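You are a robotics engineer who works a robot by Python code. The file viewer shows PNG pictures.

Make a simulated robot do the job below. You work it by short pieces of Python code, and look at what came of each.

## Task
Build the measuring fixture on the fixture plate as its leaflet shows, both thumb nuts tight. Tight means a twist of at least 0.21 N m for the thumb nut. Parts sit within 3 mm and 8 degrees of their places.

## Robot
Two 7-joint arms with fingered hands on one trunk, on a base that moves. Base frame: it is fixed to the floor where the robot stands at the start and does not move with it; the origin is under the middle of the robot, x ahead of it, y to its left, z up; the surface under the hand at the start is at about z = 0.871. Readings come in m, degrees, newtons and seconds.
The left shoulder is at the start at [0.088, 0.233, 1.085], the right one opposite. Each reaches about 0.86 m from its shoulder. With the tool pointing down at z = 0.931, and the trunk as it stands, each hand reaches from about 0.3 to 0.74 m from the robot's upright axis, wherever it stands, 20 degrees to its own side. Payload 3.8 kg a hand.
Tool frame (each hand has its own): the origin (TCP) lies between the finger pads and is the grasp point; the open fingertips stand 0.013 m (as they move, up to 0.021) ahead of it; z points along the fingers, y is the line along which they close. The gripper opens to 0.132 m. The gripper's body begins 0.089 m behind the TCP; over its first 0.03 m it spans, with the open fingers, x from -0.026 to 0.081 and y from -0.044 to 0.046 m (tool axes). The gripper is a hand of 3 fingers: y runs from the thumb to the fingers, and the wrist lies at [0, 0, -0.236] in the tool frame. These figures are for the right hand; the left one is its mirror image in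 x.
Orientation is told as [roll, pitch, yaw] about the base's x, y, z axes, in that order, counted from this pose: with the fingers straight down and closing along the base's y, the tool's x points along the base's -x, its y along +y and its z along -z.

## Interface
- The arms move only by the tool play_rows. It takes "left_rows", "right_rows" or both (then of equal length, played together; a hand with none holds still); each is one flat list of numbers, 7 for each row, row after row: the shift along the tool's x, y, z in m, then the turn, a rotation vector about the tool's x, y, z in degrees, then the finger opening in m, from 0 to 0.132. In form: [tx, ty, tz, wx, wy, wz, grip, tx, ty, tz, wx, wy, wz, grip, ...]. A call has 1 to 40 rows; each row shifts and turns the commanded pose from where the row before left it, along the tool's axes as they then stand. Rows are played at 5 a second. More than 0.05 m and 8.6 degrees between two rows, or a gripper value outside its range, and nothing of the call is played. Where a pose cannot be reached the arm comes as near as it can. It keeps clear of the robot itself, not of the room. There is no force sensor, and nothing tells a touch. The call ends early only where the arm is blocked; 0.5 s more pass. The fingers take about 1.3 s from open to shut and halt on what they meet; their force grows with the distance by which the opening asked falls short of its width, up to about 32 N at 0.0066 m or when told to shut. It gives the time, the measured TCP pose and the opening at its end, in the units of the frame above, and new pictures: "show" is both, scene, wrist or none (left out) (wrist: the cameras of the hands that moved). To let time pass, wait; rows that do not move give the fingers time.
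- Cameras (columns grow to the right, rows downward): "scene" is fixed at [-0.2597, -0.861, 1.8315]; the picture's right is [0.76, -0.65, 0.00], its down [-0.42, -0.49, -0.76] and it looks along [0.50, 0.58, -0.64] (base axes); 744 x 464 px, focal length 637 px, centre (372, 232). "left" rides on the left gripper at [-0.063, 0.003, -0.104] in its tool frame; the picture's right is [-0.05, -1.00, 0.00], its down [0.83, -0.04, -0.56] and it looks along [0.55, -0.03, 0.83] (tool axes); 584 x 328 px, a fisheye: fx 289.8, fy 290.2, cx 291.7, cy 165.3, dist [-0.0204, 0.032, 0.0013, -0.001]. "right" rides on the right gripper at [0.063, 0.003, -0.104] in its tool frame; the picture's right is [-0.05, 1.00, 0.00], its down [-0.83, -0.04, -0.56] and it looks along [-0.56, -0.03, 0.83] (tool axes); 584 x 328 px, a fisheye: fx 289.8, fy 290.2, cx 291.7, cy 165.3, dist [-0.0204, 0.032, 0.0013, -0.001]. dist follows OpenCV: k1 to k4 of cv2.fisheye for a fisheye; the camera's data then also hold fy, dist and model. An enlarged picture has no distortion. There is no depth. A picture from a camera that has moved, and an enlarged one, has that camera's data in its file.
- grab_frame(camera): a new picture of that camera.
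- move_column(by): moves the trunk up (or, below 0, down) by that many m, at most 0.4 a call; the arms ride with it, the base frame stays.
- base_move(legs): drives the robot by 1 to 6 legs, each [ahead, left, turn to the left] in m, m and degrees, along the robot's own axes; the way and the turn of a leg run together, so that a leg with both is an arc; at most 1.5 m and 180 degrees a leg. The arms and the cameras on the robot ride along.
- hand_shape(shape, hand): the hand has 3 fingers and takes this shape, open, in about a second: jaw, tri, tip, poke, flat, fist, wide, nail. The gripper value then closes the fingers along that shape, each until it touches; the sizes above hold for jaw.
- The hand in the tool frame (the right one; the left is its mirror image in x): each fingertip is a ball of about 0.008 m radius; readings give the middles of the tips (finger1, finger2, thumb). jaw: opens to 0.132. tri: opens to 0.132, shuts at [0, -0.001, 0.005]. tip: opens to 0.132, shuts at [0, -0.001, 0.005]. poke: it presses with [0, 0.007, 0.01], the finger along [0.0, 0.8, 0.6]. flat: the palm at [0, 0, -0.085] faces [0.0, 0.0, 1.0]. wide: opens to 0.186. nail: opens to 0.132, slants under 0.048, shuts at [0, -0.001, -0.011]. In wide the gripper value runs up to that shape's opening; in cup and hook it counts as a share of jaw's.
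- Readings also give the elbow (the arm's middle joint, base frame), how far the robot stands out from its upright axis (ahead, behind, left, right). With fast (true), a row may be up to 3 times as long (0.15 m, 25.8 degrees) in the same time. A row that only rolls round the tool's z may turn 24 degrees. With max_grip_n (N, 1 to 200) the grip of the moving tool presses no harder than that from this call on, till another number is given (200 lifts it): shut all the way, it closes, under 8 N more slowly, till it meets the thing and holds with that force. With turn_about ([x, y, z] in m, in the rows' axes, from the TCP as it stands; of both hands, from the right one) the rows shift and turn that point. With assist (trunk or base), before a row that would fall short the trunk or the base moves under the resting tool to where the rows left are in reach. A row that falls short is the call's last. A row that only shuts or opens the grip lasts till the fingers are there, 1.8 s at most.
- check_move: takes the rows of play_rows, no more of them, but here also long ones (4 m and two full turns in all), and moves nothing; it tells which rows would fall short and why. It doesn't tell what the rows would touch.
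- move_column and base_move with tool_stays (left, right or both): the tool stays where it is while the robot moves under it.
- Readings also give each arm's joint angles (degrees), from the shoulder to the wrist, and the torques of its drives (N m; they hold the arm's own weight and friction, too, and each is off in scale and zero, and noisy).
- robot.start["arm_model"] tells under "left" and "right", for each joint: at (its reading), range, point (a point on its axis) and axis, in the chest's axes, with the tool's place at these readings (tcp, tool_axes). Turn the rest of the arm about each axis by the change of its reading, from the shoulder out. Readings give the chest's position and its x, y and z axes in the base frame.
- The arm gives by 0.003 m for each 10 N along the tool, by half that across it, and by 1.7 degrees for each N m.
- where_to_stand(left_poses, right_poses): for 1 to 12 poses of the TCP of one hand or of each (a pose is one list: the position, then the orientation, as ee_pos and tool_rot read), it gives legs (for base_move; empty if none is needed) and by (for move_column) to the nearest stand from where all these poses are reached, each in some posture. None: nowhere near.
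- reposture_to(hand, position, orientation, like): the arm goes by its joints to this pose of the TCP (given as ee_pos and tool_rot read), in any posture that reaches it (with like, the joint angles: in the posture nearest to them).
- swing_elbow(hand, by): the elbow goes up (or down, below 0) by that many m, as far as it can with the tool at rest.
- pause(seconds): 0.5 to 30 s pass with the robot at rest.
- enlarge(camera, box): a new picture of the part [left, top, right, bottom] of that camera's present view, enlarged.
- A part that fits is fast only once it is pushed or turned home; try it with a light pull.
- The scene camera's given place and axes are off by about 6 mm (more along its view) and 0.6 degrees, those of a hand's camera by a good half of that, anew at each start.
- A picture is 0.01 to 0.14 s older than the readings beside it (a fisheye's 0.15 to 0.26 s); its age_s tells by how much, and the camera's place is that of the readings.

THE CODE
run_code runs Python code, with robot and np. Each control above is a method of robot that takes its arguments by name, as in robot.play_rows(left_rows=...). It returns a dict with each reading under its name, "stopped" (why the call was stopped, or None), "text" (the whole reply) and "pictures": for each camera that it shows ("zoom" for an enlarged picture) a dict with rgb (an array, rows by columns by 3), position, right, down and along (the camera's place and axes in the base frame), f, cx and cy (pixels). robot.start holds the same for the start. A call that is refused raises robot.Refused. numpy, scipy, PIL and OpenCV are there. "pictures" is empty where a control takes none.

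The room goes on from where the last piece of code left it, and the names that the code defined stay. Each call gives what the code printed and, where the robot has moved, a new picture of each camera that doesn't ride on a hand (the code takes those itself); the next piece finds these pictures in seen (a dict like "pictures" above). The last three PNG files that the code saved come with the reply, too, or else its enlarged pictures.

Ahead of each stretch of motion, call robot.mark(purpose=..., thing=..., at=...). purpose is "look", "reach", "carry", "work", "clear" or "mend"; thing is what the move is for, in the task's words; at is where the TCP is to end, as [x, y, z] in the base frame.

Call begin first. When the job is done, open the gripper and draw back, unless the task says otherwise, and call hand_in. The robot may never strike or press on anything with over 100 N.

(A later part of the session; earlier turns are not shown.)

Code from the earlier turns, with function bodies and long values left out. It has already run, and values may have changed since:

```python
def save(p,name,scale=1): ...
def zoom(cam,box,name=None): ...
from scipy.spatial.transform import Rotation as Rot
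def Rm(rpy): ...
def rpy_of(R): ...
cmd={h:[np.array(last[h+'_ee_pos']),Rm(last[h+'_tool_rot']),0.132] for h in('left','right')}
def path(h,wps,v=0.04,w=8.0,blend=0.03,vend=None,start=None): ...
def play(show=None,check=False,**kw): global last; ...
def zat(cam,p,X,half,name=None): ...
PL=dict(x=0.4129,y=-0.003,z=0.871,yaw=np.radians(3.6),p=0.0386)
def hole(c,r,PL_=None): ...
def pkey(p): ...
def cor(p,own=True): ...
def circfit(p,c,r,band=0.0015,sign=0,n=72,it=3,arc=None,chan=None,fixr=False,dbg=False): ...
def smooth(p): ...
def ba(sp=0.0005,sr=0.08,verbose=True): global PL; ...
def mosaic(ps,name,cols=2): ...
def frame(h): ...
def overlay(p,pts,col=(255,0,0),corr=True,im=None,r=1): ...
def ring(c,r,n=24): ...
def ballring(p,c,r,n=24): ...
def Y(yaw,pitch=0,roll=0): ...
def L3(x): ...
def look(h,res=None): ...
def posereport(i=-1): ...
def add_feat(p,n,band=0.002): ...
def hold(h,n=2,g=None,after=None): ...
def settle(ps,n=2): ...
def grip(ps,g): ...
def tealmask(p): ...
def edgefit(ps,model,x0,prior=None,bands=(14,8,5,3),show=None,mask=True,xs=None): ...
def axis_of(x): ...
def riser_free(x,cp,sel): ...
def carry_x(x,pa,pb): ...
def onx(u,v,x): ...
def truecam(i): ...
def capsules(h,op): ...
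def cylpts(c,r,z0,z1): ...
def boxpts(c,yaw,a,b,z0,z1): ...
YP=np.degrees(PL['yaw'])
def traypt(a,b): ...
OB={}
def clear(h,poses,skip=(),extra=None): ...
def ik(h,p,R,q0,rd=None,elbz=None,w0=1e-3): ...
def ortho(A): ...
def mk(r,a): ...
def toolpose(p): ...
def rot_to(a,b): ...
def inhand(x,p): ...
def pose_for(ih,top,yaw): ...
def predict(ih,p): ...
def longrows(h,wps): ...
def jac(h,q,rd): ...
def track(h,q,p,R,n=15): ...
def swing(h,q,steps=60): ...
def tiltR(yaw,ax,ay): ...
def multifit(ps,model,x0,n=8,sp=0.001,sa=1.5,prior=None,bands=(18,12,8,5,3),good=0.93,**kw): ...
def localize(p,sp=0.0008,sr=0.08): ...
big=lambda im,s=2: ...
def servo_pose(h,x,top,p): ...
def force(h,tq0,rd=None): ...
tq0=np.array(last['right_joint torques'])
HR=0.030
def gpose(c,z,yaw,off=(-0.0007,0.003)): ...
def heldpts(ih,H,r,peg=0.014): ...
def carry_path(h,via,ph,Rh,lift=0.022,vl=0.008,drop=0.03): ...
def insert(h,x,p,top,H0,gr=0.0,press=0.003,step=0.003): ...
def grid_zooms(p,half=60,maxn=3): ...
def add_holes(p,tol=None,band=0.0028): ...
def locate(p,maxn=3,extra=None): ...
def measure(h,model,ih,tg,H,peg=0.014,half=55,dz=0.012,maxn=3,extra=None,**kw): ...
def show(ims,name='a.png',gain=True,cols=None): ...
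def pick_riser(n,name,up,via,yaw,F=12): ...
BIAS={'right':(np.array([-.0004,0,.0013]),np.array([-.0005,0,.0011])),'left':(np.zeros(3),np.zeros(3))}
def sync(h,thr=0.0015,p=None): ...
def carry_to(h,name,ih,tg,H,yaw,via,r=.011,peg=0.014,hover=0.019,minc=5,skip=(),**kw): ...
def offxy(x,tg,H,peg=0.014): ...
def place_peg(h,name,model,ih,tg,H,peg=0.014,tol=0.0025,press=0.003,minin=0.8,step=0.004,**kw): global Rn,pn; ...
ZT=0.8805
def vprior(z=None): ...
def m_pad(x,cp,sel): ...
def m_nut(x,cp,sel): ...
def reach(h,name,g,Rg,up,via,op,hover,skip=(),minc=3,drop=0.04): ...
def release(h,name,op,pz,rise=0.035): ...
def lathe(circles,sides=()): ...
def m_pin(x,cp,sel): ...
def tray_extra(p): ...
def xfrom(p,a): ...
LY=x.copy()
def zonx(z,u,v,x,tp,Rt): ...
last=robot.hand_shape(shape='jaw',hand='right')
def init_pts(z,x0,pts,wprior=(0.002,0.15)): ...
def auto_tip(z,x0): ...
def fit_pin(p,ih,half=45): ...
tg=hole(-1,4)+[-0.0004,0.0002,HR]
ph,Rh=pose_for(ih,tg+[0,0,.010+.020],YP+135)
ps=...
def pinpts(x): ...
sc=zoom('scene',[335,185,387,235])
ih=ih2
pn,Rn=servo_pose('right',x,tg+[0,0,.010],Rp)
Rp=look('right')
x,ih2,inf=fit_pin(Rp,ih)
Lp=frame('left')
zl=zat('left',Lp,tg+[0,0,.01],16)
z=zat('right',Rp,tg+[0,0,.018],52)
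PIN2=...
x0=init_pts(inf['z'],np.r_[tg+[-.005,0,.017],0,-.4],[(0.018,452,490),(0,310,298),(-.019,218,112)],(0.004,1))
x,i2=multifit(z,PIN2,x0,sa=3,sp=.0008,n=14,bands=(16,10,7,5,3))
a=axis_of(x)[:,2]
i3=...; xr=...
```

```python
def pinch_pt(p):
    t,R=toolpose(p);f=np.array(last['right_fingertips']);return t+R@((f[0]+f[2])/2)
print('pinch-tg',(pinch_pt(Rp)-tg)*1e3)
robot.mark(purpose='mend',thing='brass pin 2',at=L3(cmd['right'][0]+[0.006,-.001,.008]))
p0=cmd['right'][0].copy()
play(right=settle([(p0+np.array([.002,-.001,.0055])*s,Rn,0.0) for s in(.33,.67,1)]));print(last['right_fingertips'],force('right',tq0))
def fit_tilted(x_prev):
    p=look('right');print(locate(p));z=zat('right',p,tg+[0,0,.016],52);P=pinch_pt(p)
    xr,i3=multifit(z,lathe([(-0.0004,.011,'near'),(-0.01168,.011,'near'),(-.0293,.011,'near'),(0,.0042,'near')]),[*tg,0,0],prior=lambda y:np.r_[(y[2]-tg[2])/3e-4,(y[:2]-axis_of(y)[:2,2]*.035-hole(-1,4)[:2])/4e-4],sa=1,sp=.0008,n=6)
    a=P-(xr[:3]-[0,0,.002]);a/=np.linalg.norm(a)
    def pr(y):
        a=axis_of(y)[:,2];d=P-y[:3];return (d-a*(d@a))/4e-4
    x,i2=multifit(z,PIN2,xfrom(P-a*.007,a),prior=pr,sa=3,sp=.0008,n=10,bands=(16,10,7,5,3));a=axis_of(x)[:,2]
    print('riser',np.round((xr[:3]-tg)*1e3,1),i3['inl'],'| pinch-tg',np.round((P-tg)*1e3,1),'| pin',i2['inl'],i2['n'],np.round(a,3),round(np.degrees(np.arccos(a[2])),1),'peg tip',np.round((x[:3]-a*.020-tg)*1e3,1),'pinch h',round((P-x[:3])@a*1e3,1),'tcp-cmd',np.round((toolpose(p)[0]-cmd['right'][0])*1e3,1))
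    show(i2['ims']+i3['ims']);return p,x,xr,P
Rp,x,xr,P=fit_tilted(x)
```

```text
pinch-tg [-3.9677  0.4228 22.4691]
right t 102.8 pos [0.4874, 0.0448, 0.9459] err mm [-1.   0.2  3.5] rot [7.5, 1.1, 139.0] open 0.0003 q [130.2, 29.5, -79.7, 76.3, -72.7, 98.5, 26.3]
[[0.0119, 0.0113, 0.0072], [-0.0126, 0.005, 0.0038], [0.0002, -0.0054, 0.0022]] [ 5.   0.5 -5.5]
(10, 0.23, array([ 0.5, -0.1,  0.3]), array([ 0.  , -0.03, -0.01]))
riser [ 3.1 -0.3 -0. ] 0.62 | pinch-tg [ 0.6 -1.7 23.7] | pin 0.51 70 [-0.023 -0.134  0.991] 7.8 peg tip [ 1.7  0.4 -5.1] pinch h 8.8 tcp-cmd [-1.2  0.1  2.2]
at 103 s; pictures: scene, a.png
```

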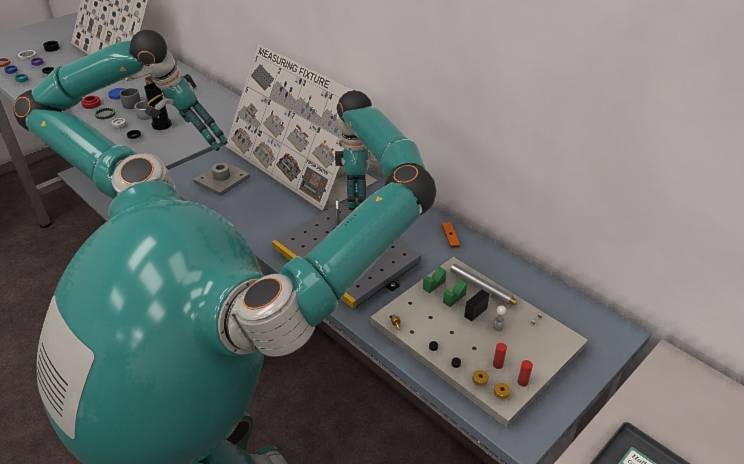

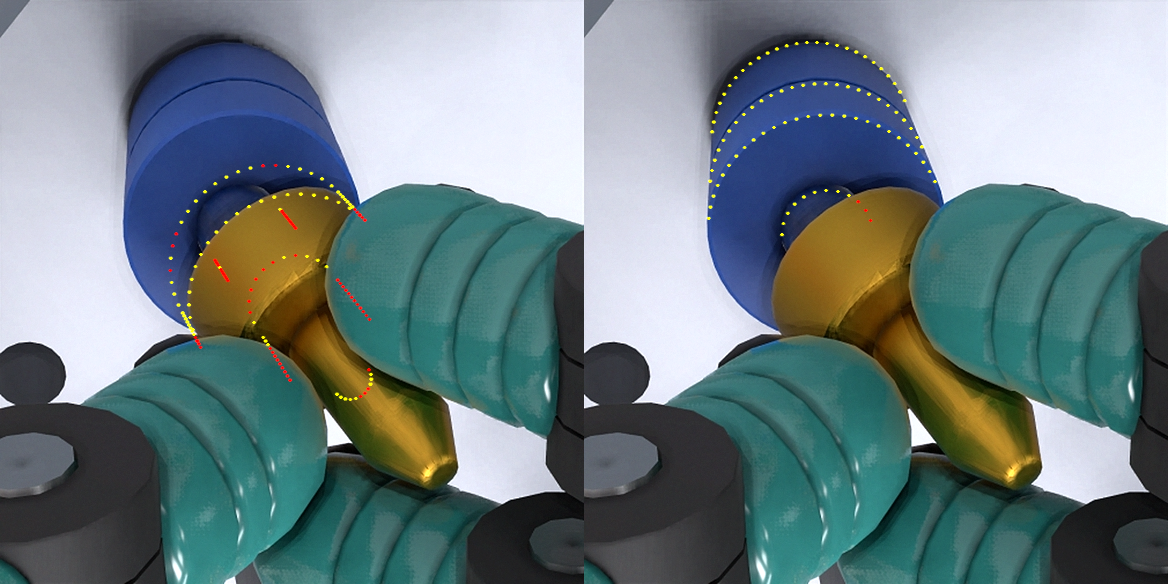

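```python
z=zat('right',Rp,tg+[0,0,.016],52)
x0=init_pts(z,np.r_[tg+[-.002,0,.016],0,-.35],[(0.018,441,472),(0,326,312),(-.019,236,200)],(0.003,1))
def pr(y):
    return np.array([(y[2]-axis_of(y)[2,2]*.020-tg[2]+.002)/.002])
x,i2=multifit(z,PIN2,x0,sa=3,sp=.0008,n=16,bands=(14,9,6,4,3),prior=pr);a=axis_of(x)[:,2];t,R=toolpose(Rp)
print(i2['inl'],i2['n'],(x[:3]-tg)*1e3,a,np.degrees(np.arccos(a[2])),'peg tip',(x[:3]-a*.020-tg)*1e3,inhand(x,Rp))
for f in last['right_fingertips']:
    d=t+R@np.array(f)-x[:3];print('ball h',round(d@a*1e3,1),'radial',round(np.linalg.norm(d-a*(d@a))*1e3,1),(t+R@np.array(f)-tg)*1e3)
Lp=frame('left');print(locate(Lp,3));zl=zat('left',Lp,tg+[0,0,-.003],16)
xr,i3=multifit([z,zl],lathe([(-0.0004,.011,'near'),(-0.01168,.011,'near'),(-.0293,.011,'near')],[(-.029,-.001,.011)]),xr,sa=1.5,sp=.0008,n=12);print('riser',(xr[:3]-tg)*1e3,np.degrees(xr[3:]),i3['inl'],'base',(xr[:3]-axis_of(xr)[:,2]*.03-hole(-1,4))*1e3)
show(i2['ims']+i3['ims'])
```

```text
0.71 65 [-4.0912 -1.6717 13.8356] [-0.4696 -0.0644  0.8805] 28.293868018248766 peg tip [ 5.3008 -0.384  -3.7749] (array([0.0023, 0.0047, 0.0148]), array([-0.2974,  0.47  , -0.8311]))
ball h 6.6 radial 12.2 [ -0.6452 -12.0548  22.3738]
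ball h 13.7 radial 12.5 [-14.7951   9.0826  24.4931]
ball h 6.4 radial 14.9 [ 1.7632  8.6444 24.9281]
(4, 0.25, array([ 0.8, -0.7, -0.1]), array([ 0.01, -0.01,  0.02]))
riser [ 3.6871 -0.7512  0.792 ] [1.0001 5.1867] 0.72 base [ 0.5752 -0.0283  0.9194]
at 103 s; pictures: a.png
```

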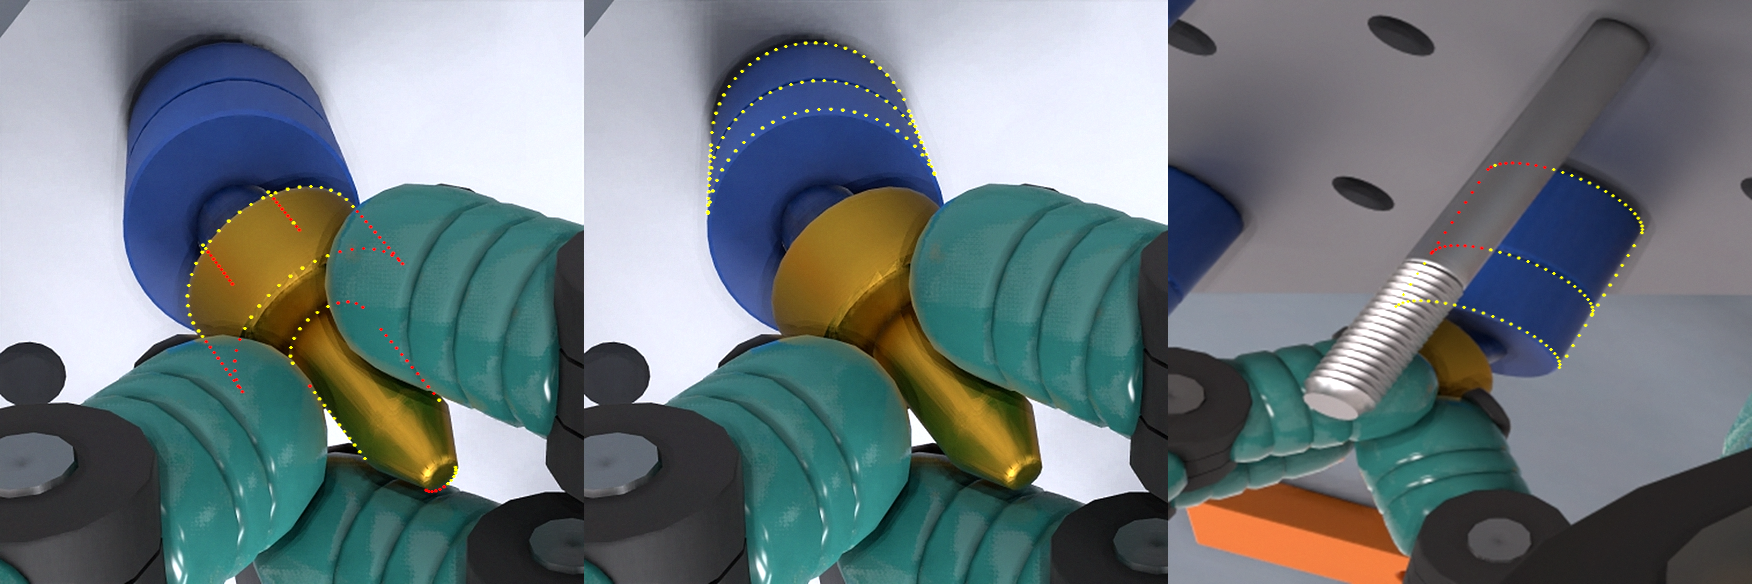

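```python
def fit2(xp,xrp):
    p=look('right');locate(p);z=zat('right',p,tg+[0,0,.016],52);t,R=toolpose(p)
    best=None
    tip=xp[:3]-axis_of(xp)[:,2]*.020
    for k in(1,.75,.5,.25,0):
        a=axis_of(xp)[:,2]*[k,k,0];a[2]=np.sqrt(1-a@a);x0=xfrom(tip+a*.02-[0,0,(1-k)*.003],a)
        x,i2=multifit(z,PIN2,x0,sa=3,sp=.001,n=4,bands=(18,11,7,4,3),prior=lambda y:(y[:2]-axis_of(y)[:2,2]*.017-tg[:2]-[.002,0])/.002)
        if best is None or i2['inl']*i2['n']>best[1]['inl']*best[1]['n']: best=(x,i2)
    x,i2=best;a=axis_of(x)[:,2]
    xr,i3=multifit(z,lathe([(-0.0008,.011,'near'),(-0.01168,.011,'near'),(-.0293,.011,'near')],[(-.029,-.001,.011)]),xrp,prior=lambda y:np.r_[(y[2]-tg[2]-.0004)/4e-4,(y[:2]-axis_of(y)[:2,2]*.035-hole(-1,4)[:2])/4e-4],sa=1.5,sp=.001,n=8)
    print('pin',i2['inl'],i2['n'],np.round((x[:3]-tg)*1e3,1),np.round(a,2),round(np.degrees(np.arccos(a[2])),1),'peg tip',np.round((x[:3]-a*.020-tg)*1e3,1),'| riser',np.round((xr[:3]-tg)*1e3,1),i3['inl'],'| tcp-cmd',np.round((t-cmd['right'][0])*1e3,1))
    print('balls',[np.round((t+R@np.array(f)-tg)*1e3,1) for f in last['right_fingertips']],force('right',tq0))
    zl=zat('left',frame('left'),tg+[0,0,.005],16);show(i2['ims']+[zl]);return p,x,xr
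p0=cmd['right'][0].copy()
play(right=settle([(p0+np.array([.004,0,.0005])*s,Rn,0.0) for s in(.33,.67,1)]));print(last['right_fingertips'])
Rp,x,xr=fit2(x,xr)
```

```text
right t 104.3 pos [0.4897, 0.0447, 0.9434] err mm [-2.7  0.1  0.5] rot [7.4, 1.2, 138.9] open 0.0 q [130.0, 29.4, -79.8, 75.5, -73.1, 98.3, 25.6]
[[0.0115, 0.0051, 0.0046], [-0.0123, 0.0036, 0.0042], [-0.0003, -0.0048, 0.0036]]
pin 0.89 55 [ 5.6 -4.5 19.9] [ 0.35 -0.23  0.91] 24.7 peg tip [-1.3  0.2  1.7] | riser [ 8.3 -4.6  1.1] 0.9 | tcp-cmd [ 0.  -0.4 -0.4]
balls [array([ 8.5, -7.4, 22. ]), array([-8.5,  9.4, 21.8]), array([ 6.1,  7.9, 21.5])] [ 1.7 -0.4  0.4]
at 104 s; pictures: scene, a.png
```

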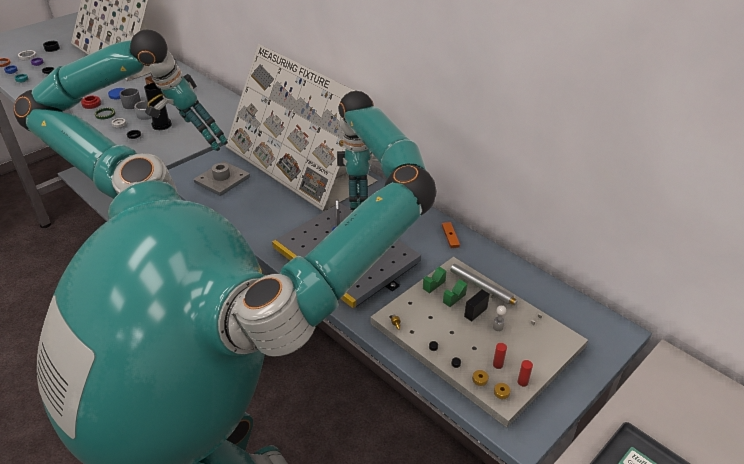

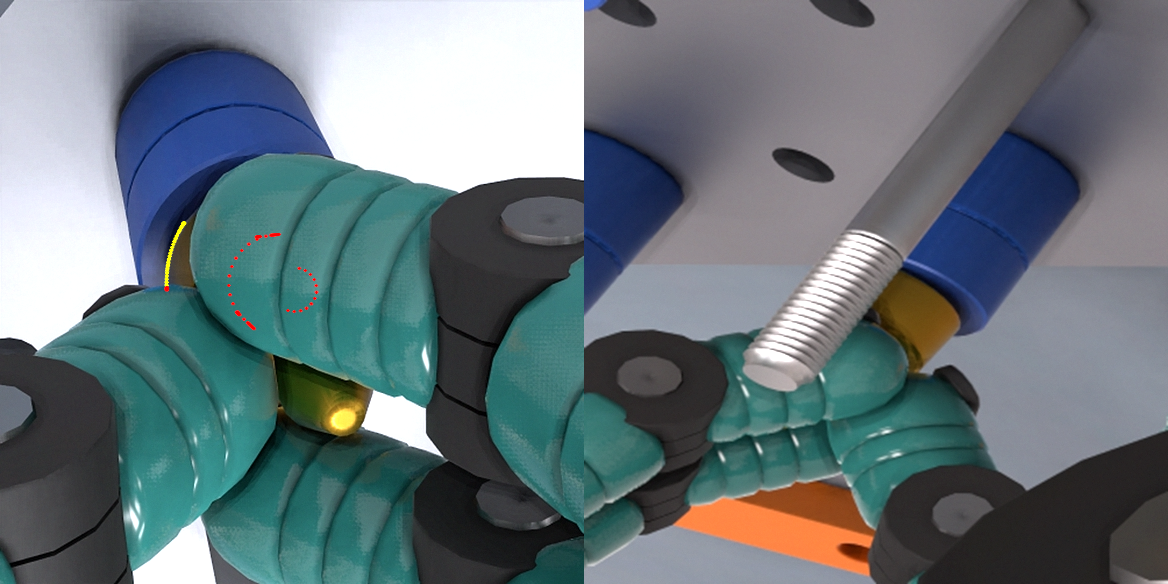

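```python
up=release('right','brass pin 2',0.03,cmd['right'][0][2],rise=0.03)
play(right=settle(path('right',[up])))
Rp=look('right');print(locate(Rp));z=zat('right',Rp,tg+[0,0,.008],45)
PIN=lathe([(-.0006,.0089,(95,140)),(-0.0098,.0089,'near'),(-0.0008,.0089,'near'),(0.0180,.0015,'far'),(0.0132,.0039,(90,125)),(0.0,.0039,'near')],[(-.010,0,.0089),(.002,.013,.0039)])
x,inf=multifit(z,PIN,[*(tg+[0,0,.01]),0,0],sa=1,sp=.0005);print(inf['inl'],(x[:3]-tg)*1e3,np.degrees(x[3:]))
zl=zat('left',frame('left'),tg+[0,0,.005],16);show(inf['ims']+[zl])
OB['pin2']=np.vstack([cylpts(tg,0.009,tg[2],tg[2]+.01),cylpts(tg,0.004,tg[2],tg[2]+.028)])
```

```text
right t 105.4 pos [0.4898, 0.0446, 0.9434] err mm [-2.6 -0.   0.5] rot [7.4, 1.2, 138.9] open 0.0305 q [130.0, 29.4, -79.8, 75.5, -73.1, 98.3, 25.6]
right t 106.3 pos [0.491, 0.0434, 0.9716] err mm [-1.4 -1.2 -1.3] rot [7.5, 1.1, 138.9] open 0.0306 q [132.4, 29.7, -78.4, 73.9, -71.4, 101.1, 25.0]
(15, 0.43, array([0.2, 0.3, 1. ]), array([ 0.01, -0.15, -0.06]))
0.91 [ 1.321   0.1842 10.9706] [-0.0893  0.0976]
at 106 s; pictures: scene, a.png
```

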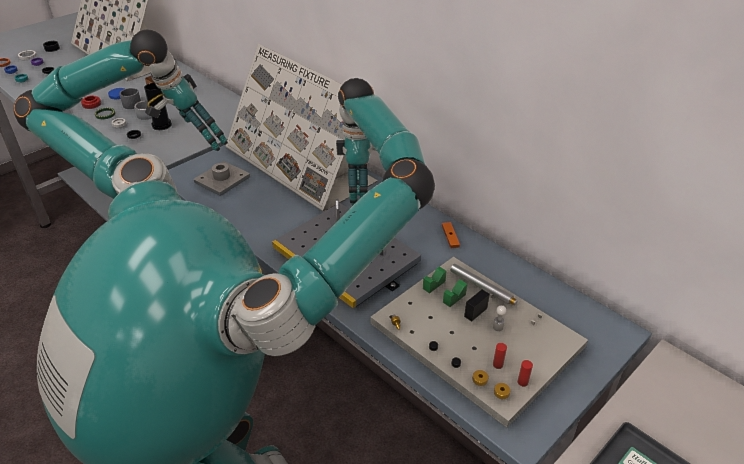

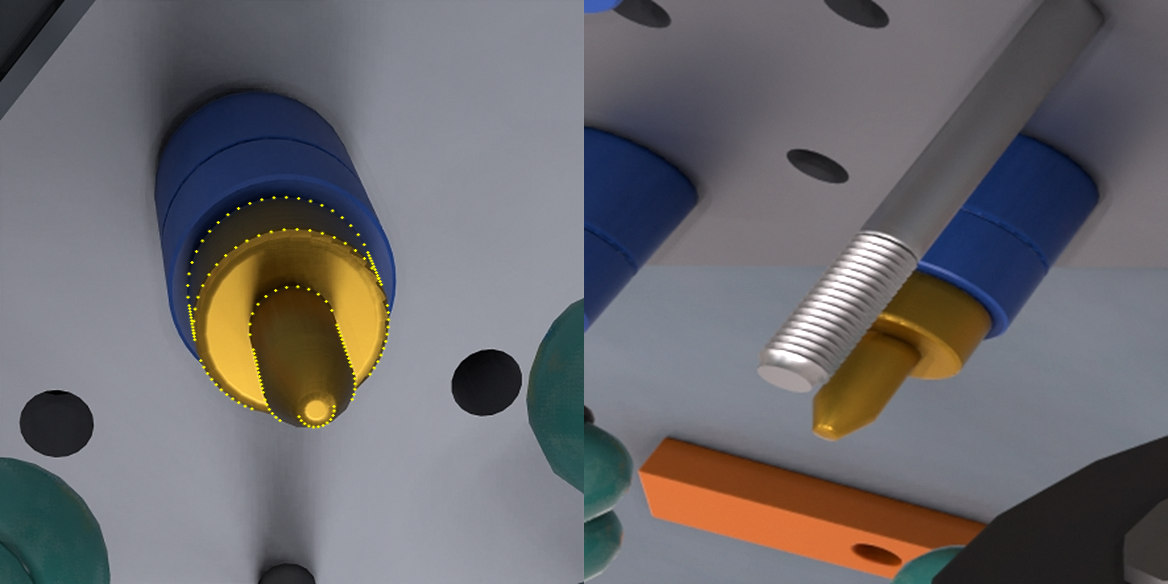

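```python
zv=np.array([0,0,1.])
aL=axis_of(LY)[:,2].copy();aL[2]=0;aL/=np.linalg.norm(aL)
def R_pick(a,th):
    t=np.radians(th);x=a*np.cos(t)-zv*np.sin(t);z=-zv*np.cos(t)-a*np.sin(t);return np.stack([x,np.cross(z,x),z],1)
def R_side(az,th):
    d=np.array([np.cos(np.radians(az)),np.sin(np.radians(az)),0]);t=np.radians(th)
    x=zv*np.cos(t)+d*np.sin(t);z=d*np.cos(t)-zv*np.sin(t);return np.stack([x,np.cross(z,x),z],1)
TH=12
Rk=R_pick(aL,TH);gk=LY[:3]+aL*0.001+[0,0,0.005];print(rpy_of(Rk),gk)
tg=hole(1,2)+[0,0,HR]
OB['plate']=boxpts(hole(0,2)-[0.002,0,0],YP,0.20,0.27,PL['z']-.005,PL['z'])
for az in(35,45,52,58,65):
    Rs=R_side(az,TH);pp=tg+[0,0,0.017]-Rs[:,2]*.004
    w=[(cmd['right'][0]+[0,-.02,.035],cmd['right'][1]),([0.38,-0.15,1.0],Y(90)),(gk+[0,0,.05],Rk),(gk,Rk),(gk+[0,0,.07],Rk),([0.39,-0.17,1.0],Y(140)),([0.40,-0.10,1.01],R_side(az,50)),(pp+[0,0,.05],Rs),(pp,Rs)]
    q,e,el=ik('right',pp,Rs,np.array([90,80,-40,130,-60,40,-60.]))
    print(az,clear('right',[(pp,Rs,.008),(pp,Rs,.025)],skip=('riser4',)),np.round(q),round(e,1),el.round(2),robot.check_move(right_rows=longrows('right',w))['text'].split('\n')[0][:260])
```

```text
[  0.     -12.      64.0869] [ 0.344  -0.2465  0.8957]
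35 (16.0, 'stud_r', 1) [  11.  -23.   -1.  144. -134.   63. -144.] 36.9 [-0.   -0.11  0.77] right hand would fall short: row 7, 8, 9 (row 7: joint 4, 6 at its end (1 is at the shoulder); short by 0.016 m and 18.0 degrees; the last pose is in reach with the trunk moved by 0.1 m; with assist the robot looks for a place from which the rows are in reach)
45 (11.3, 'stud_r', 1) [  26.   12.   -0.  144. -126.   64. -112.] 25.0 [ 0.09 -0.29  0.74] right hand would fall short: row 7, 8, 9 (row 7: joint 4, 6 at its end (1 is at the shoulder); short by 0.011 m and 13.0 degrees; the last pose is in reach with the trunk moved by 0.05 m; with assist the robot looks for a place from which the rows are in reach
52 (7.4, 'stud_r', 1) [  29.   19.   -0.  144. -123.   66. -107.] 14.2 [ 0.12 -0.33  0.75] right hand would fall short: row 8, 9 (row 8: joint 4 at its end (1 is at the shoulder); short by 0.065 m and 36.0 degrees; another posture of the arm reaches the last pose; with assist the robot looks for a place from which the rows are in reach)
58 (3.7, 'stud_r', 1) [  31.   23.   -0.  144. -120.   66. -105.] 4.5 [ 0.13 -0.35  0.76] right hand would fall short: row 8, 9 (row 8: joint 4 at its end (1 is at the shoulder); short by 0.055 m and 31.0 degrees; another posture of the arm reaches the last pose; with assist the robot looks for a place from which the rows are in reach)
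65 (0.2, 'stud_r', 1) [  44.   70.  -27.  142. -124.   22.  -77.] 0.0 [ 0.2  -0.52  0.95] every row is in reach
at 106 s; pictures: scene
```

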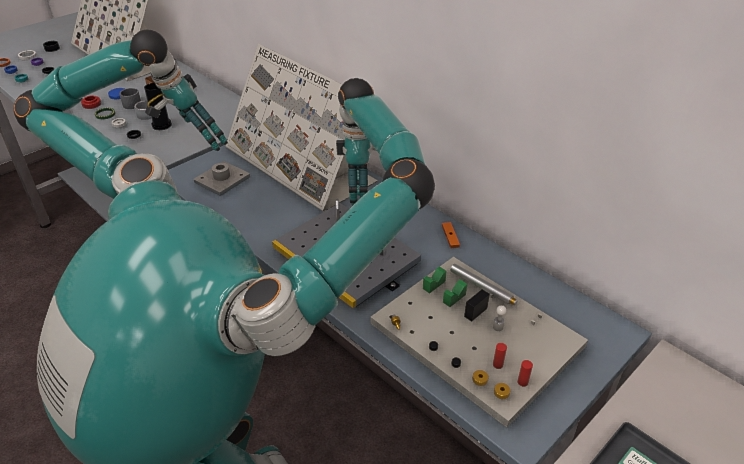

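```python
robot.mark(purpose='mend',thing='fallen brass pin',at=L3(gk))
last=robot.move_column(by=0.1)
print({k:last[k] for k in('stopped','time_s','right_ee_pos','right_tool_rot','right_joint angles','left_ee_pos','left_tool_rot','left_joint angles','chest position','chest axes','trunk travel left (down, up)')})
for h in('left','right'): cmd[h][0]=np.array(last[h+'_ee_pos'])-BIAS[h][0];cmd[h][1]=Rm(last[h+'_tool_rot'])
for az in(40,45,50,55):
    Rs=R_side(az,TH);pp=tg+[0,0,0.017]-Rs[:,2]*.004
    w=[([0.38,-0.15,1.02],Y(90)),(gk+[0,0,.05],Rk),(gk,Rk),(gk+[0,0,.07],Rk),([0.39,-0.17,1.0],Y(140)),([0.40,-0.10,1.01],R_side(az,50)),(pp+[0,0,.05],Rs),(pp,Rs)]
    q,e,el=ik('right',pp,Rs,np.array([70,80,-40,130,-110,40,-70.]))
    print(az,np.round(q),round(e,1),el.round(2),robot.check_move(right_rows=longrows('right',w))['text'].split('\n')[0][:260])
```

```text
{'stopped': None, 'time_s': 108.1, 'right_ee_pos': [0.4919, 0.0432, 1.0696], 'right_tool_rot': [7.9, 0.9, 139.0], 'right_joint angles': [113.8, 18.6, -78.0, 55.3, -74.7, 101.8, 12.0], 'left_ee_pos': [0.2966, 0.3746, 1.1672], 'left_tool_rot': [0.1, 19.7, -180.0], 'left_joint angles': [63.4, 135.1, -31.2, 131.2, -54.6, 73.4, 119.1], 'chest position': [-0.0106, 0.0002, 1.1777], 'chest axes': [[0.9877, -0.0001, -0.1566], [0.0001, 1.0, 0.0], [0.1566, 0.0, 0.9877]], 'trunk travel left (down, up)': [-0.475, 0.007]}
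40 [   8.   29.  -29.  133. -164.   37.  -80.] 0.0 [ 0.04 -0.38  0.88] right hand would fall short: row 7 (row 7: joint 4 at its end (1 is at the shoulder); short by 0.052 m and 29.0 degrees; another posture of the arm reaches the last pose; with assist the robot looks for a place from which the rows are in reach)
45 [  14.   40.  -33.  131. -162.   31.  -71.] 0.0 [ 0.07 -0.43  0.92] every row is in reach
50 [  18.   45.  -35.  129. -154.   25.  -74.] 0.0 [ 0.09 -0.45  0.94] every row is in reach
55 [  22.   51.  -39.  127. -143.   19.  -79.] 0.0 [ 0.11 -0.47  0.97] every row is in reach
at 108 s; pictures: scene
```

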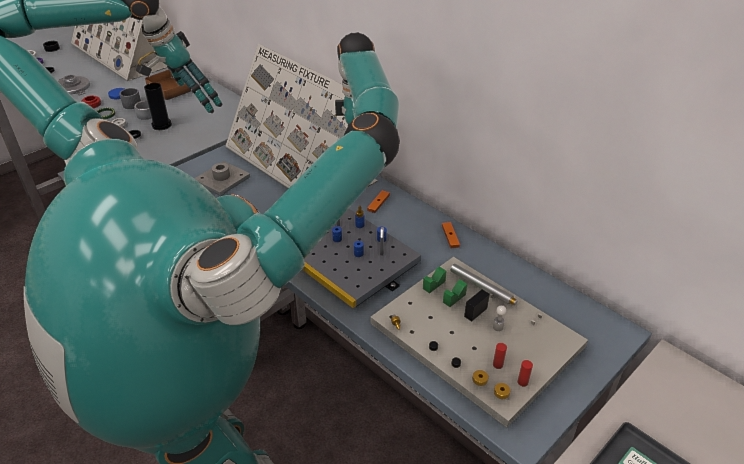

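```python
def Rz(d): return Rot.from_euler('z',d,degrees=True).as_matrix()
def lying_grasp(xl):
    a=axis_of(xl)[:,2].copy();a[2]=0;a/=np.linalg.norm(a)
    R=R_pick(a,6)@Rot.from_euler('zx',[-7,-2],degrees=True).as_matrix()
    o=np.array([xl[0],xl[1],xl[2]]);return o-R@np.array([-.0007,-.0003,.0057]),R
LY0=LY.copy();LY0[2]=ZT+.0093
gk,Rk=lying_grasp(LY0);print(Rk.T@aL,gk)
ps=path('right',[([0.39,-0.14,1.03],Y(95),None),(gk+[0,0,.07],Rk,0.034),(gk+[0,0,.025],Rk,0.034,.02)])
print(len(ps),clear('right',ps),play(right=ps,check=True)[:60])
robot.mark(purpose='mend',thing='fallen brass pin',at=L3(gk))
play(right=settle(ps))
PINS=lathe([(-.0005,.0089,'near'),(-0.0096,.0089,'near'),(0.018,0.0013,'near')],[(-.010,0,.0089),(.002,.013,.0039),(-.019,-.011,.0038)])
Rp=look('right');print(locate(Rp,extra=tray_extra));z=zat('right',Rp,LY0[:3],50)
x,inf=multifit(z,PINS,LY0,sa=4,sp=.001,n=12,prior=lambda y:np.array([(y[2]-ZT-.0093)/5e-4,axis_of(y)[2,2]/.02]));print(inf['inl'],inf['n'],x[:3],axis_of(x)[:,2],inhand(x,Rp),(toolpose(Rp)[0]-cmd['right'][0])*1e3)
show(inf['ims']);save(Rp,'b.png',2)
```

```text
[ 0.9867  0.1248 -0.1045] [ 0.3438 -0.2468  0.8954]
13 (18.7, 'pin1', 12) every row is in reach
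right fingertips at the last pose, as 
right t 111.3 pos [0.3439, -0.2457, 0.9243] err mm [0.1 1.1 3.9] rot [0.8, -6.5, 71.3] open 0.0341 q [85.1, 85.7, -82.9, 131.5, -88.3, 67.5, 82.4]
thr1 rejected (array([ 0.4074, -0.2175,  0.8805]), np.float64(0.004892976113216569), 0.25714039321612275, 0.5)
thr2 off mm [0.18 0.95] r 4.84
thr3 off mm [0.22 0.62] r 4.84
(39, 0.24, array([-0.6, -0.9,  0. ]), array([-0.06,  0.03,  0.02]))
0.73 114 [ 0.3446 -0.2446  0.8895] [-0.4383 -0.8988  0.001 ] (array([ 0.0016, -0.0017,  0.0339]), array([ 0.9854,  0.1277, -0.1123])) [-1.0996  0.4052  2.9928]
at 111 s; pictures: scene, a.png, b.png
```

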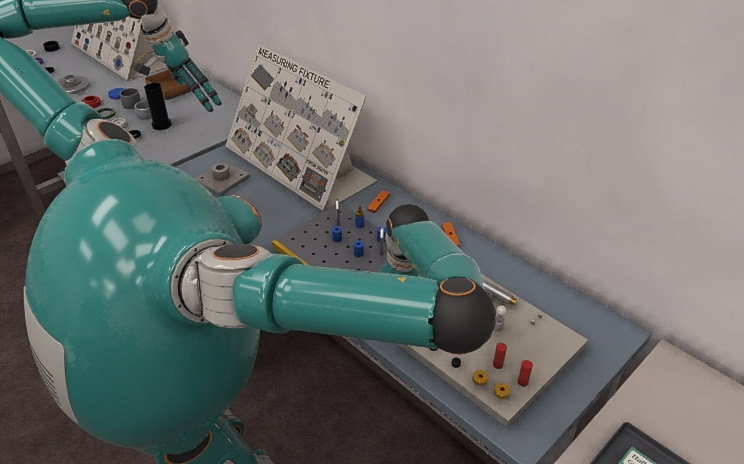

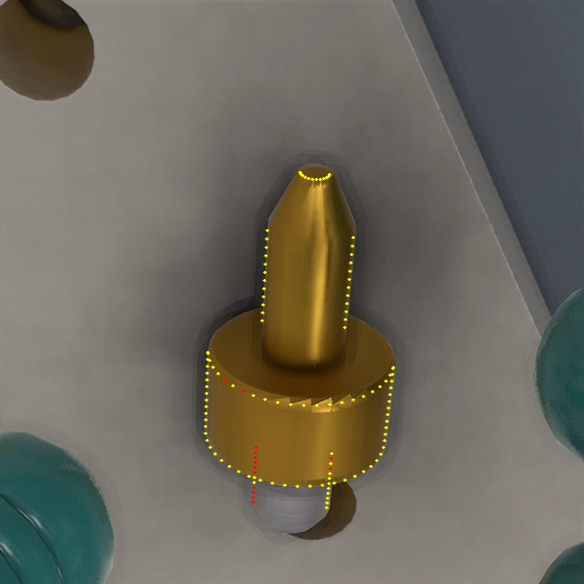

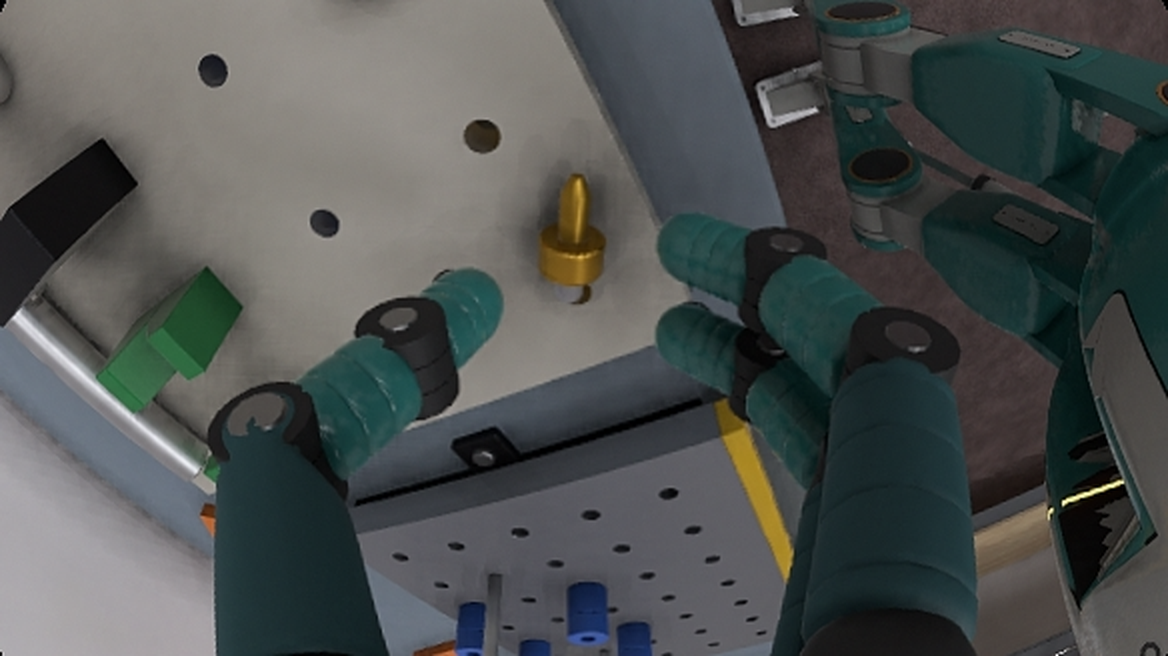

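```python
sync('right',thr=0,p=Rp);LY0=x.copy();LY0[2]=ZT+.0092
gk,Rk=lying_grasp(LY0)
Dr=Rk@toolpose(Rp)[1].T;Rc=Dr@cmd['right'][1]
play(right=settle(path('right',[(gk+[0,0,.006],Rc,0.028,.012),(gk+[0,0,.0005],Rc,.028,.004)],blend=0)))
def balls(p):
    t,R=toolpose(p);return np.array([t+R@np.array(f) for f in last[p['cam']+'_fingertips']])
def rel_balls(p,x):
    a=axis_of(x)[:,2];out=[]
    for b in balls(p):
        d=b-x[:3];r=d-a*(d@a);out.append((round(d@a*1e3,1),round(np.linalg.norm(r)*1e3,1),round(r[2]*1e3,1)))
    return [tuple(map(float,o)) for o in out]
Rp=look('right');print(locate(Rp,extra=tray_extra));z=zat('right',Rp,LY0[:3],56)
x,inf=multifit(z,PINS,LY0,sa=2,sp=.0007,n=8,prior=lambda y:np.array([(y[2]-ZT-.0093)/5e-4,axis_of(y)[2,2]/.02]));print(inf['inl'],inf['n'],x[:3],inhand(x,Rp),(toolpose(Rp)[0]-cmd['right'][0])*1e3)
print('balls (along, radial, above axis)',rel_balls(Rp,x),'over tray',(balls(Rp)[:,2]-ZT)*1e3);show(inf['ims'])
```

```text
re-based by [-0.9  0.6  3. ]
right t 112.7 pos [0.3456, -0.2451, 0.8974] err mm [1.6 0.7 1.6] rot [0.9, -5.9, 70.6] open 0.0278 q [83.5, 83.1, -86.3, 130.0, -92.4, 64.9, 84.0]
thr1 rejected (array([ 0.4105, -0.2168,  0.8805]), np.float64(0.004680736943156654), 0.19355946937894308, 0.6111111111111112)
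thr2 off mm [ 2.07 -0.37] r 4.87
thr3 off mm [ 2.06 -1.05] r 4.88
(20, 0.37, array([ 1.1, -0.3,  1.4]), array([0.08, 0.02, 0.04]))
0.79 110 [ 0.344  -0.2459  0.8912] (array([0.0011, 0.0009, 0.0044]), array([ 0.9804,  0.1167, -0.1588])) [ 1.0833  0.0379 -0.0875]
balls (along, radial, above axis) [(13.1, 19.6, -2.3), (-10.8, 22.9, 1.4), (-3.3, 23.6, 0.6)] over tray [ 9.1374 11.5418 11.1837]
at 113 s; pictures: scene, a.png
```

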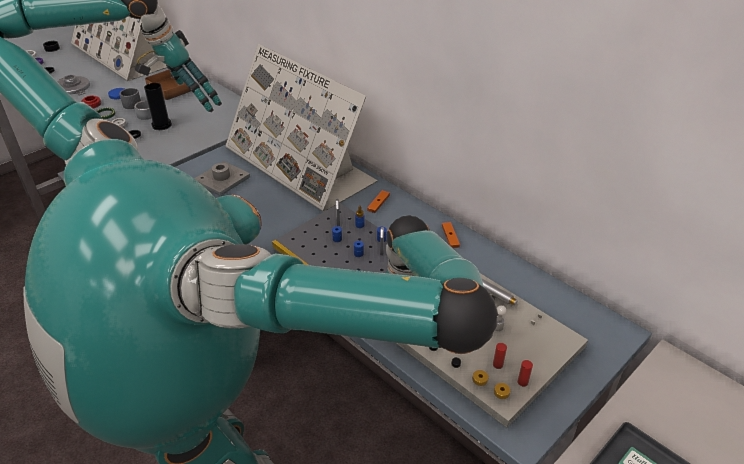

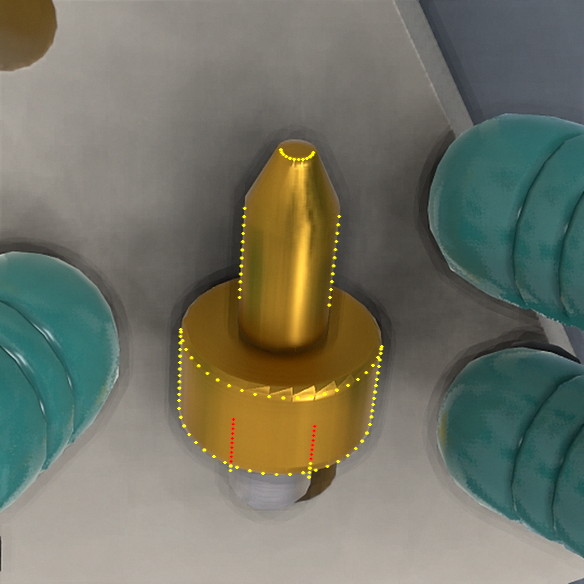

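```python
g=cmd['right'][0]+aL*0.0011+Rc@[0,.0006,0]
play(right=[(g,Rc,0.028),(g,Rc,0.0),(g,Rc,0.0),(g,Rc,0.0)],max_grip_n=6);print(last['right_fingertips'])
def yaw_x(x,d):
    return xfrom(x[:3],Rz(d)@axis_of(x)[:,2])
Rp=look('right');print(locate(Rp,extra=tray_extra));z=zat('right',Rp,LY0[:3],56)
x,inf=multifit(z,PINS,x,sa=4,sp=.001,n=14);ih=inhand(x,Rp);print(inf['inl'],inf['n'],x[:3],ih)
print('balls (along, radial, above axis)',rel_balls(Rp,x));show(inf['ims'])
```

```text
right t 114.2 pos [0.3438, -0.2453, 0.8978] err mm [0.8 1.2 2. ] rot [1.0, -5.9, 70.6] open 0.0114 q [83.5, 83.3, -86.3, 130.2, -92.4, 64.9, 84.1]
[[0.0108, 0.0136, 0.0045], [-0.0114, 0.0139, 0.006], [-0.0001, -0.0144, 0.0044]]
thr1 rejected (array([ 0.4081, -0.2182,  0.8805]), np.float64(0.006209750150432013), 0.2499484946423638, 0.4861111111111111)
thr2 off mm [ 0.9  -0.81] r 4.8
thr3 off mm [ 0.9  -0.84] r 4.81
(18, 0.32, array([1.2, 0.2, 0.4]), array([-0.04, -0.02, -0.01]))
0.78 79 [ 0.3424 -0.2453  0.8914] (array([0.0003, 0.0012, 0.0049]), array([ 0.9747,  0.1532, -0.1629]))
balls (along, radial, above axis) [(12.2, 10.8, -1.2), (-9.7, 14.4, 1.0), (-2.7, 15.3, 0.5)]
at 114 s; pictures: scene, a.png
```

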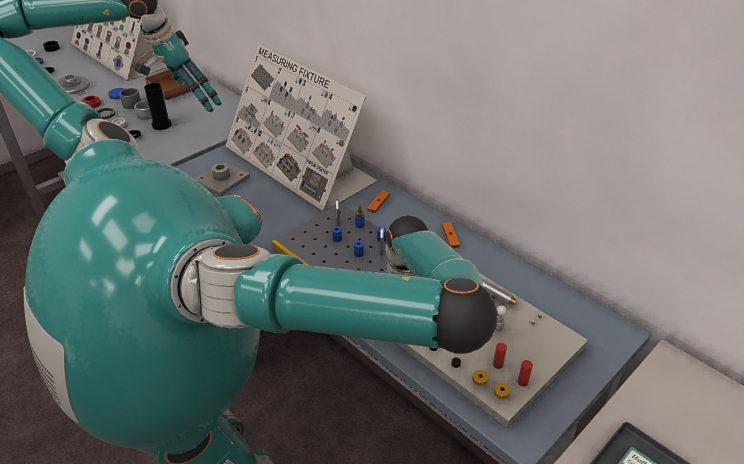

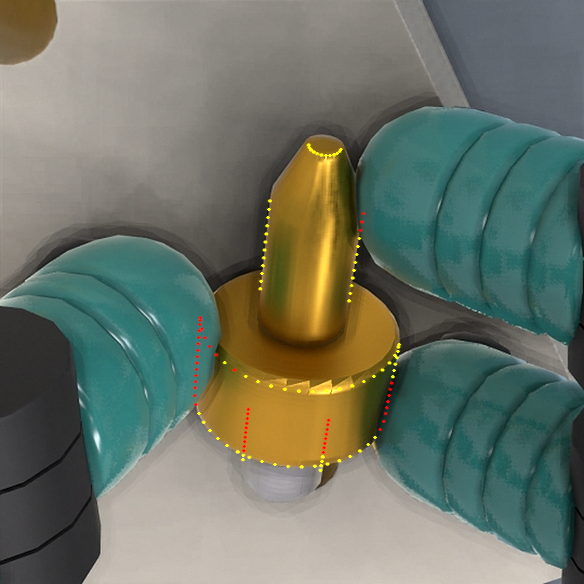

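```python
robot.mark(purpose='mend',thing='fallen brass pin',at=L3(tg+[0,0,.017]))
play(right=settle([(g+[0,0,s],Rc,0.0) for s in(.002,.006,.012)],3),max_grip_n=8);print(last['right_fingertips'])
def fit_side(p,ih,half=56,**kw):
    x0=predict(ih,p);z=zat('right',p,x0[:3],half);x,inf=multifit(z,PINS,x0,sa=2.5,sp=.0008,n=10,good=.8,**kw);ih=inhand(x,p);inf['z']=z
    print('fit',inf['inl'],inf['n'],x[:3],np.round(axis_of(x)[:,2],3),'ih',np.round(ih[0]*1e3,1),np.round(ih[1],3),'balls',rel_balls(p,x));return x,ih,inf
Rp=look('right');print(locate(Rp,extra=tray_extra));x,ih,inf=fit_side(Rp,ih);show(inf['ims'])
del OB['pin1']
def side_pose(ih,top,az):
    R=R_side(az,0);R=rot_to(R@ih[1],zv)@R;return np.array(top)-R@ih[0],R
def slerpR(A,B,s): return A@Rot.from_rotvec(Rot.from_matrix(A.T@B).as_rotvec()*s).as_matrix()
for az in(47,52):
  ph,Rh=side_pose(ih,tg+[0,0,.010+.018],az)
  for w in([([0.36,-0.225,0.98],Y(85),None),([0.39,-0.17,1.0],Y(140),None),([0.395,-0.10,1.005],R_side(az,50),None)],
           [([0.36,-0.225,0.97],Y(85),None),([0.39,-0.15,0.99],Rot.from_euler('y',-15,degrees=True).as_matrix()@Rot.from_euler('x',20,degrees=True).as_matrix()@Y(150),None),([0.40,-0.08,0.99],R_side(az,35),None)]):
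    ps=path('right',[(cmd['right'][0]+[0,0,.03],None,None,.02)]+w+[(ph+[0,0,.02],Rh,None),(ph,Rh,None,.012)])
    print(az,len(ps),clear('right',ps[2:],extra=heldpts(ih,.01,.009,.01),skip=('riser4',)),play(right=ps[:40],check=True).split('\n')[0][:200])
```

```text
right t 115.5 pos [0.3451, -0.2459, 0.9092] err mm [2.1 0.6 1.4] rot [1.0, -5.9, 70.6] open 0.0104 q [84.6, 84.2, -85.4, 130.5, -90.5, 66.0, 83.4]
[[0.012, 0.0134, 0.0043], [-0.0114, 0.0139, 0.006], [-0.0001, -0.0144, 0.0044]]
thr1 rejected (array([ 0.4109, -0.2184,  0.8805]), np.float64(0.0048718434898989285), 0.24478093634148004, 0.5138888888888888)
thr2 off mm [0.18 0.45] r 4.78
thr3 off mm [0.17 0.72] r 4.79
(32, 0.26, array([ 0.4, -0.3, -1. ]), array([-0.03, -0.01,  0.02]))
fit 0.81 74 [ 0.3433 -0.2455  0.9019] [-0.463 -0.884  0.073] ih [-0.3  1.5  5.9] [ 0.973  0.148 -0.175] balls [(14.0, 9.9, -0.5), (-9.0, 14.0, 2.0), (-1.9, 15.9, 1.4)]
47 30 (22.7, 'stud_r', 26) every row is in reach
47 29 (22.7, 'stud_r', 25) every row is in reach
52 31 (20.0, 'stud_r', 27) every row is in reach
52 29 (20.0, 'stud_r', 25) every row is in reach
at 116 s; pictures: scene, a.png
```

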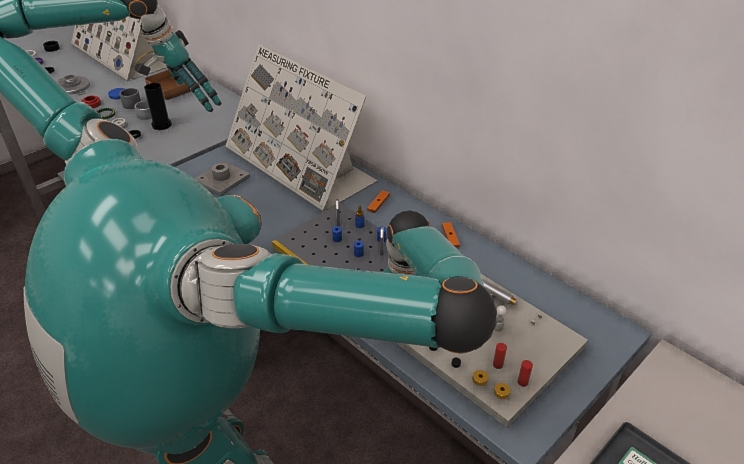

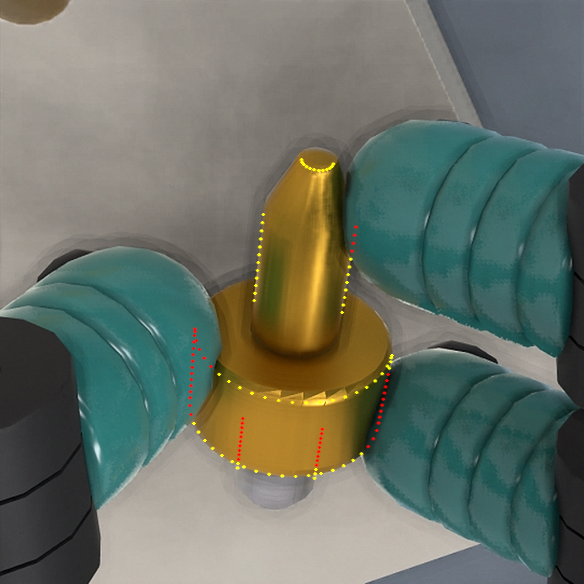

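```python
az=50;ph,Rh=side_pose(ih,tg+[0,0,.010+.018],az)
w=[([0.36,-0.225,0.97],Y(85),None),([0.39,-0.15,0.99],Rot.from_euler('y',-15,degrees=True).as_matrix()@Rot.from_euler('x',20,degrees=True).as_matrix()@Y(150),None),([0.40,-0.08,0.99],R_side(az,35),None)]
ps=path('right',[(cmd['right'][0]+[0,0,.03],None,None,.02)]+w+[(ph+[0,0,.025],Rh,None),(ph,Rh,None,.010)])
tx=play(right=ps,check=True);print(len(ps),tx[:40]);assert tx.startswith('every')
play(right=settle(ps,3));print(last['right_fingertips'],last['right_elbow'])
Rp=look('right');save(Rp,'b.png',2);print(locate(Rp));x,ih,inf=fit_side(Rp,ih,half=62)
Lp=look('left');print(locate(Lp,3));zl=zat('left',Lp,tg+[0,0,.015],18)
def pinpts(x):
    R=axis_of(x);return np.vstack([x[:3]+ring([0,0,h],r,12)@R.T for h,r in((0,.0089),(-.010,.0089),(-.020,.0025),(.018,.001))])
print('peg tip-tg',(x[:3]-axis_of(x)[:,2]*.02-tg)*1e3,'tcp-cmd',(toolpose(Rp)[0]-cmd['right'][0])*1e3)
show([overlay(inf['z'],ring(tg,.0042,12),im=inf['ims'][0]),overlay(zl,np.vstack([pinpts(x),ring(tg,.0042,10)]))])
```

```text
30 every row is in reach
right fingertips a
right t 122.3 pos [0.4173, -0.0398, 0.9471] err mm [0.5 0.6 1.2] rot [41.3, 76.9, -89.1] open 0.0104 q [18.1, 46.3, -36.5, 130.5, -160.9, 24.0, -75.4]
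[[0.012, 0.0134, 0.0043], [-0.0114, 0.0139, 0.006], [-0.0001, -0.0144, 0.0044]] [0.0949, -0.4609, 0.9459]
(13, 0.44, array([ 1.4,  2.6, -0.1]), array([-0.  ,  0.03,  0.02]))
fit 0.81 73 [ 0.4222 -0.0361  0.9453] [0.03  0.022 0.999] ih [-0.1  1.2  5.9] [ 0.978  0.158 -0.136] balls [(14.0, 10.1, -0.1), (-9.0, 14.4, -0.1), (-2.2, 15.5, 0.2)]
(7, 0.23, array([ 0.7, -0.2, -0.4]), array([ 0.01,  0.01, -0.02]))
peg tip-tg [-0.2339  0.3731  8.6239] tcp-cmd [0.6315 0.6176 0.4214]
at 122 s; pictures: scene, b.png, a.png
```

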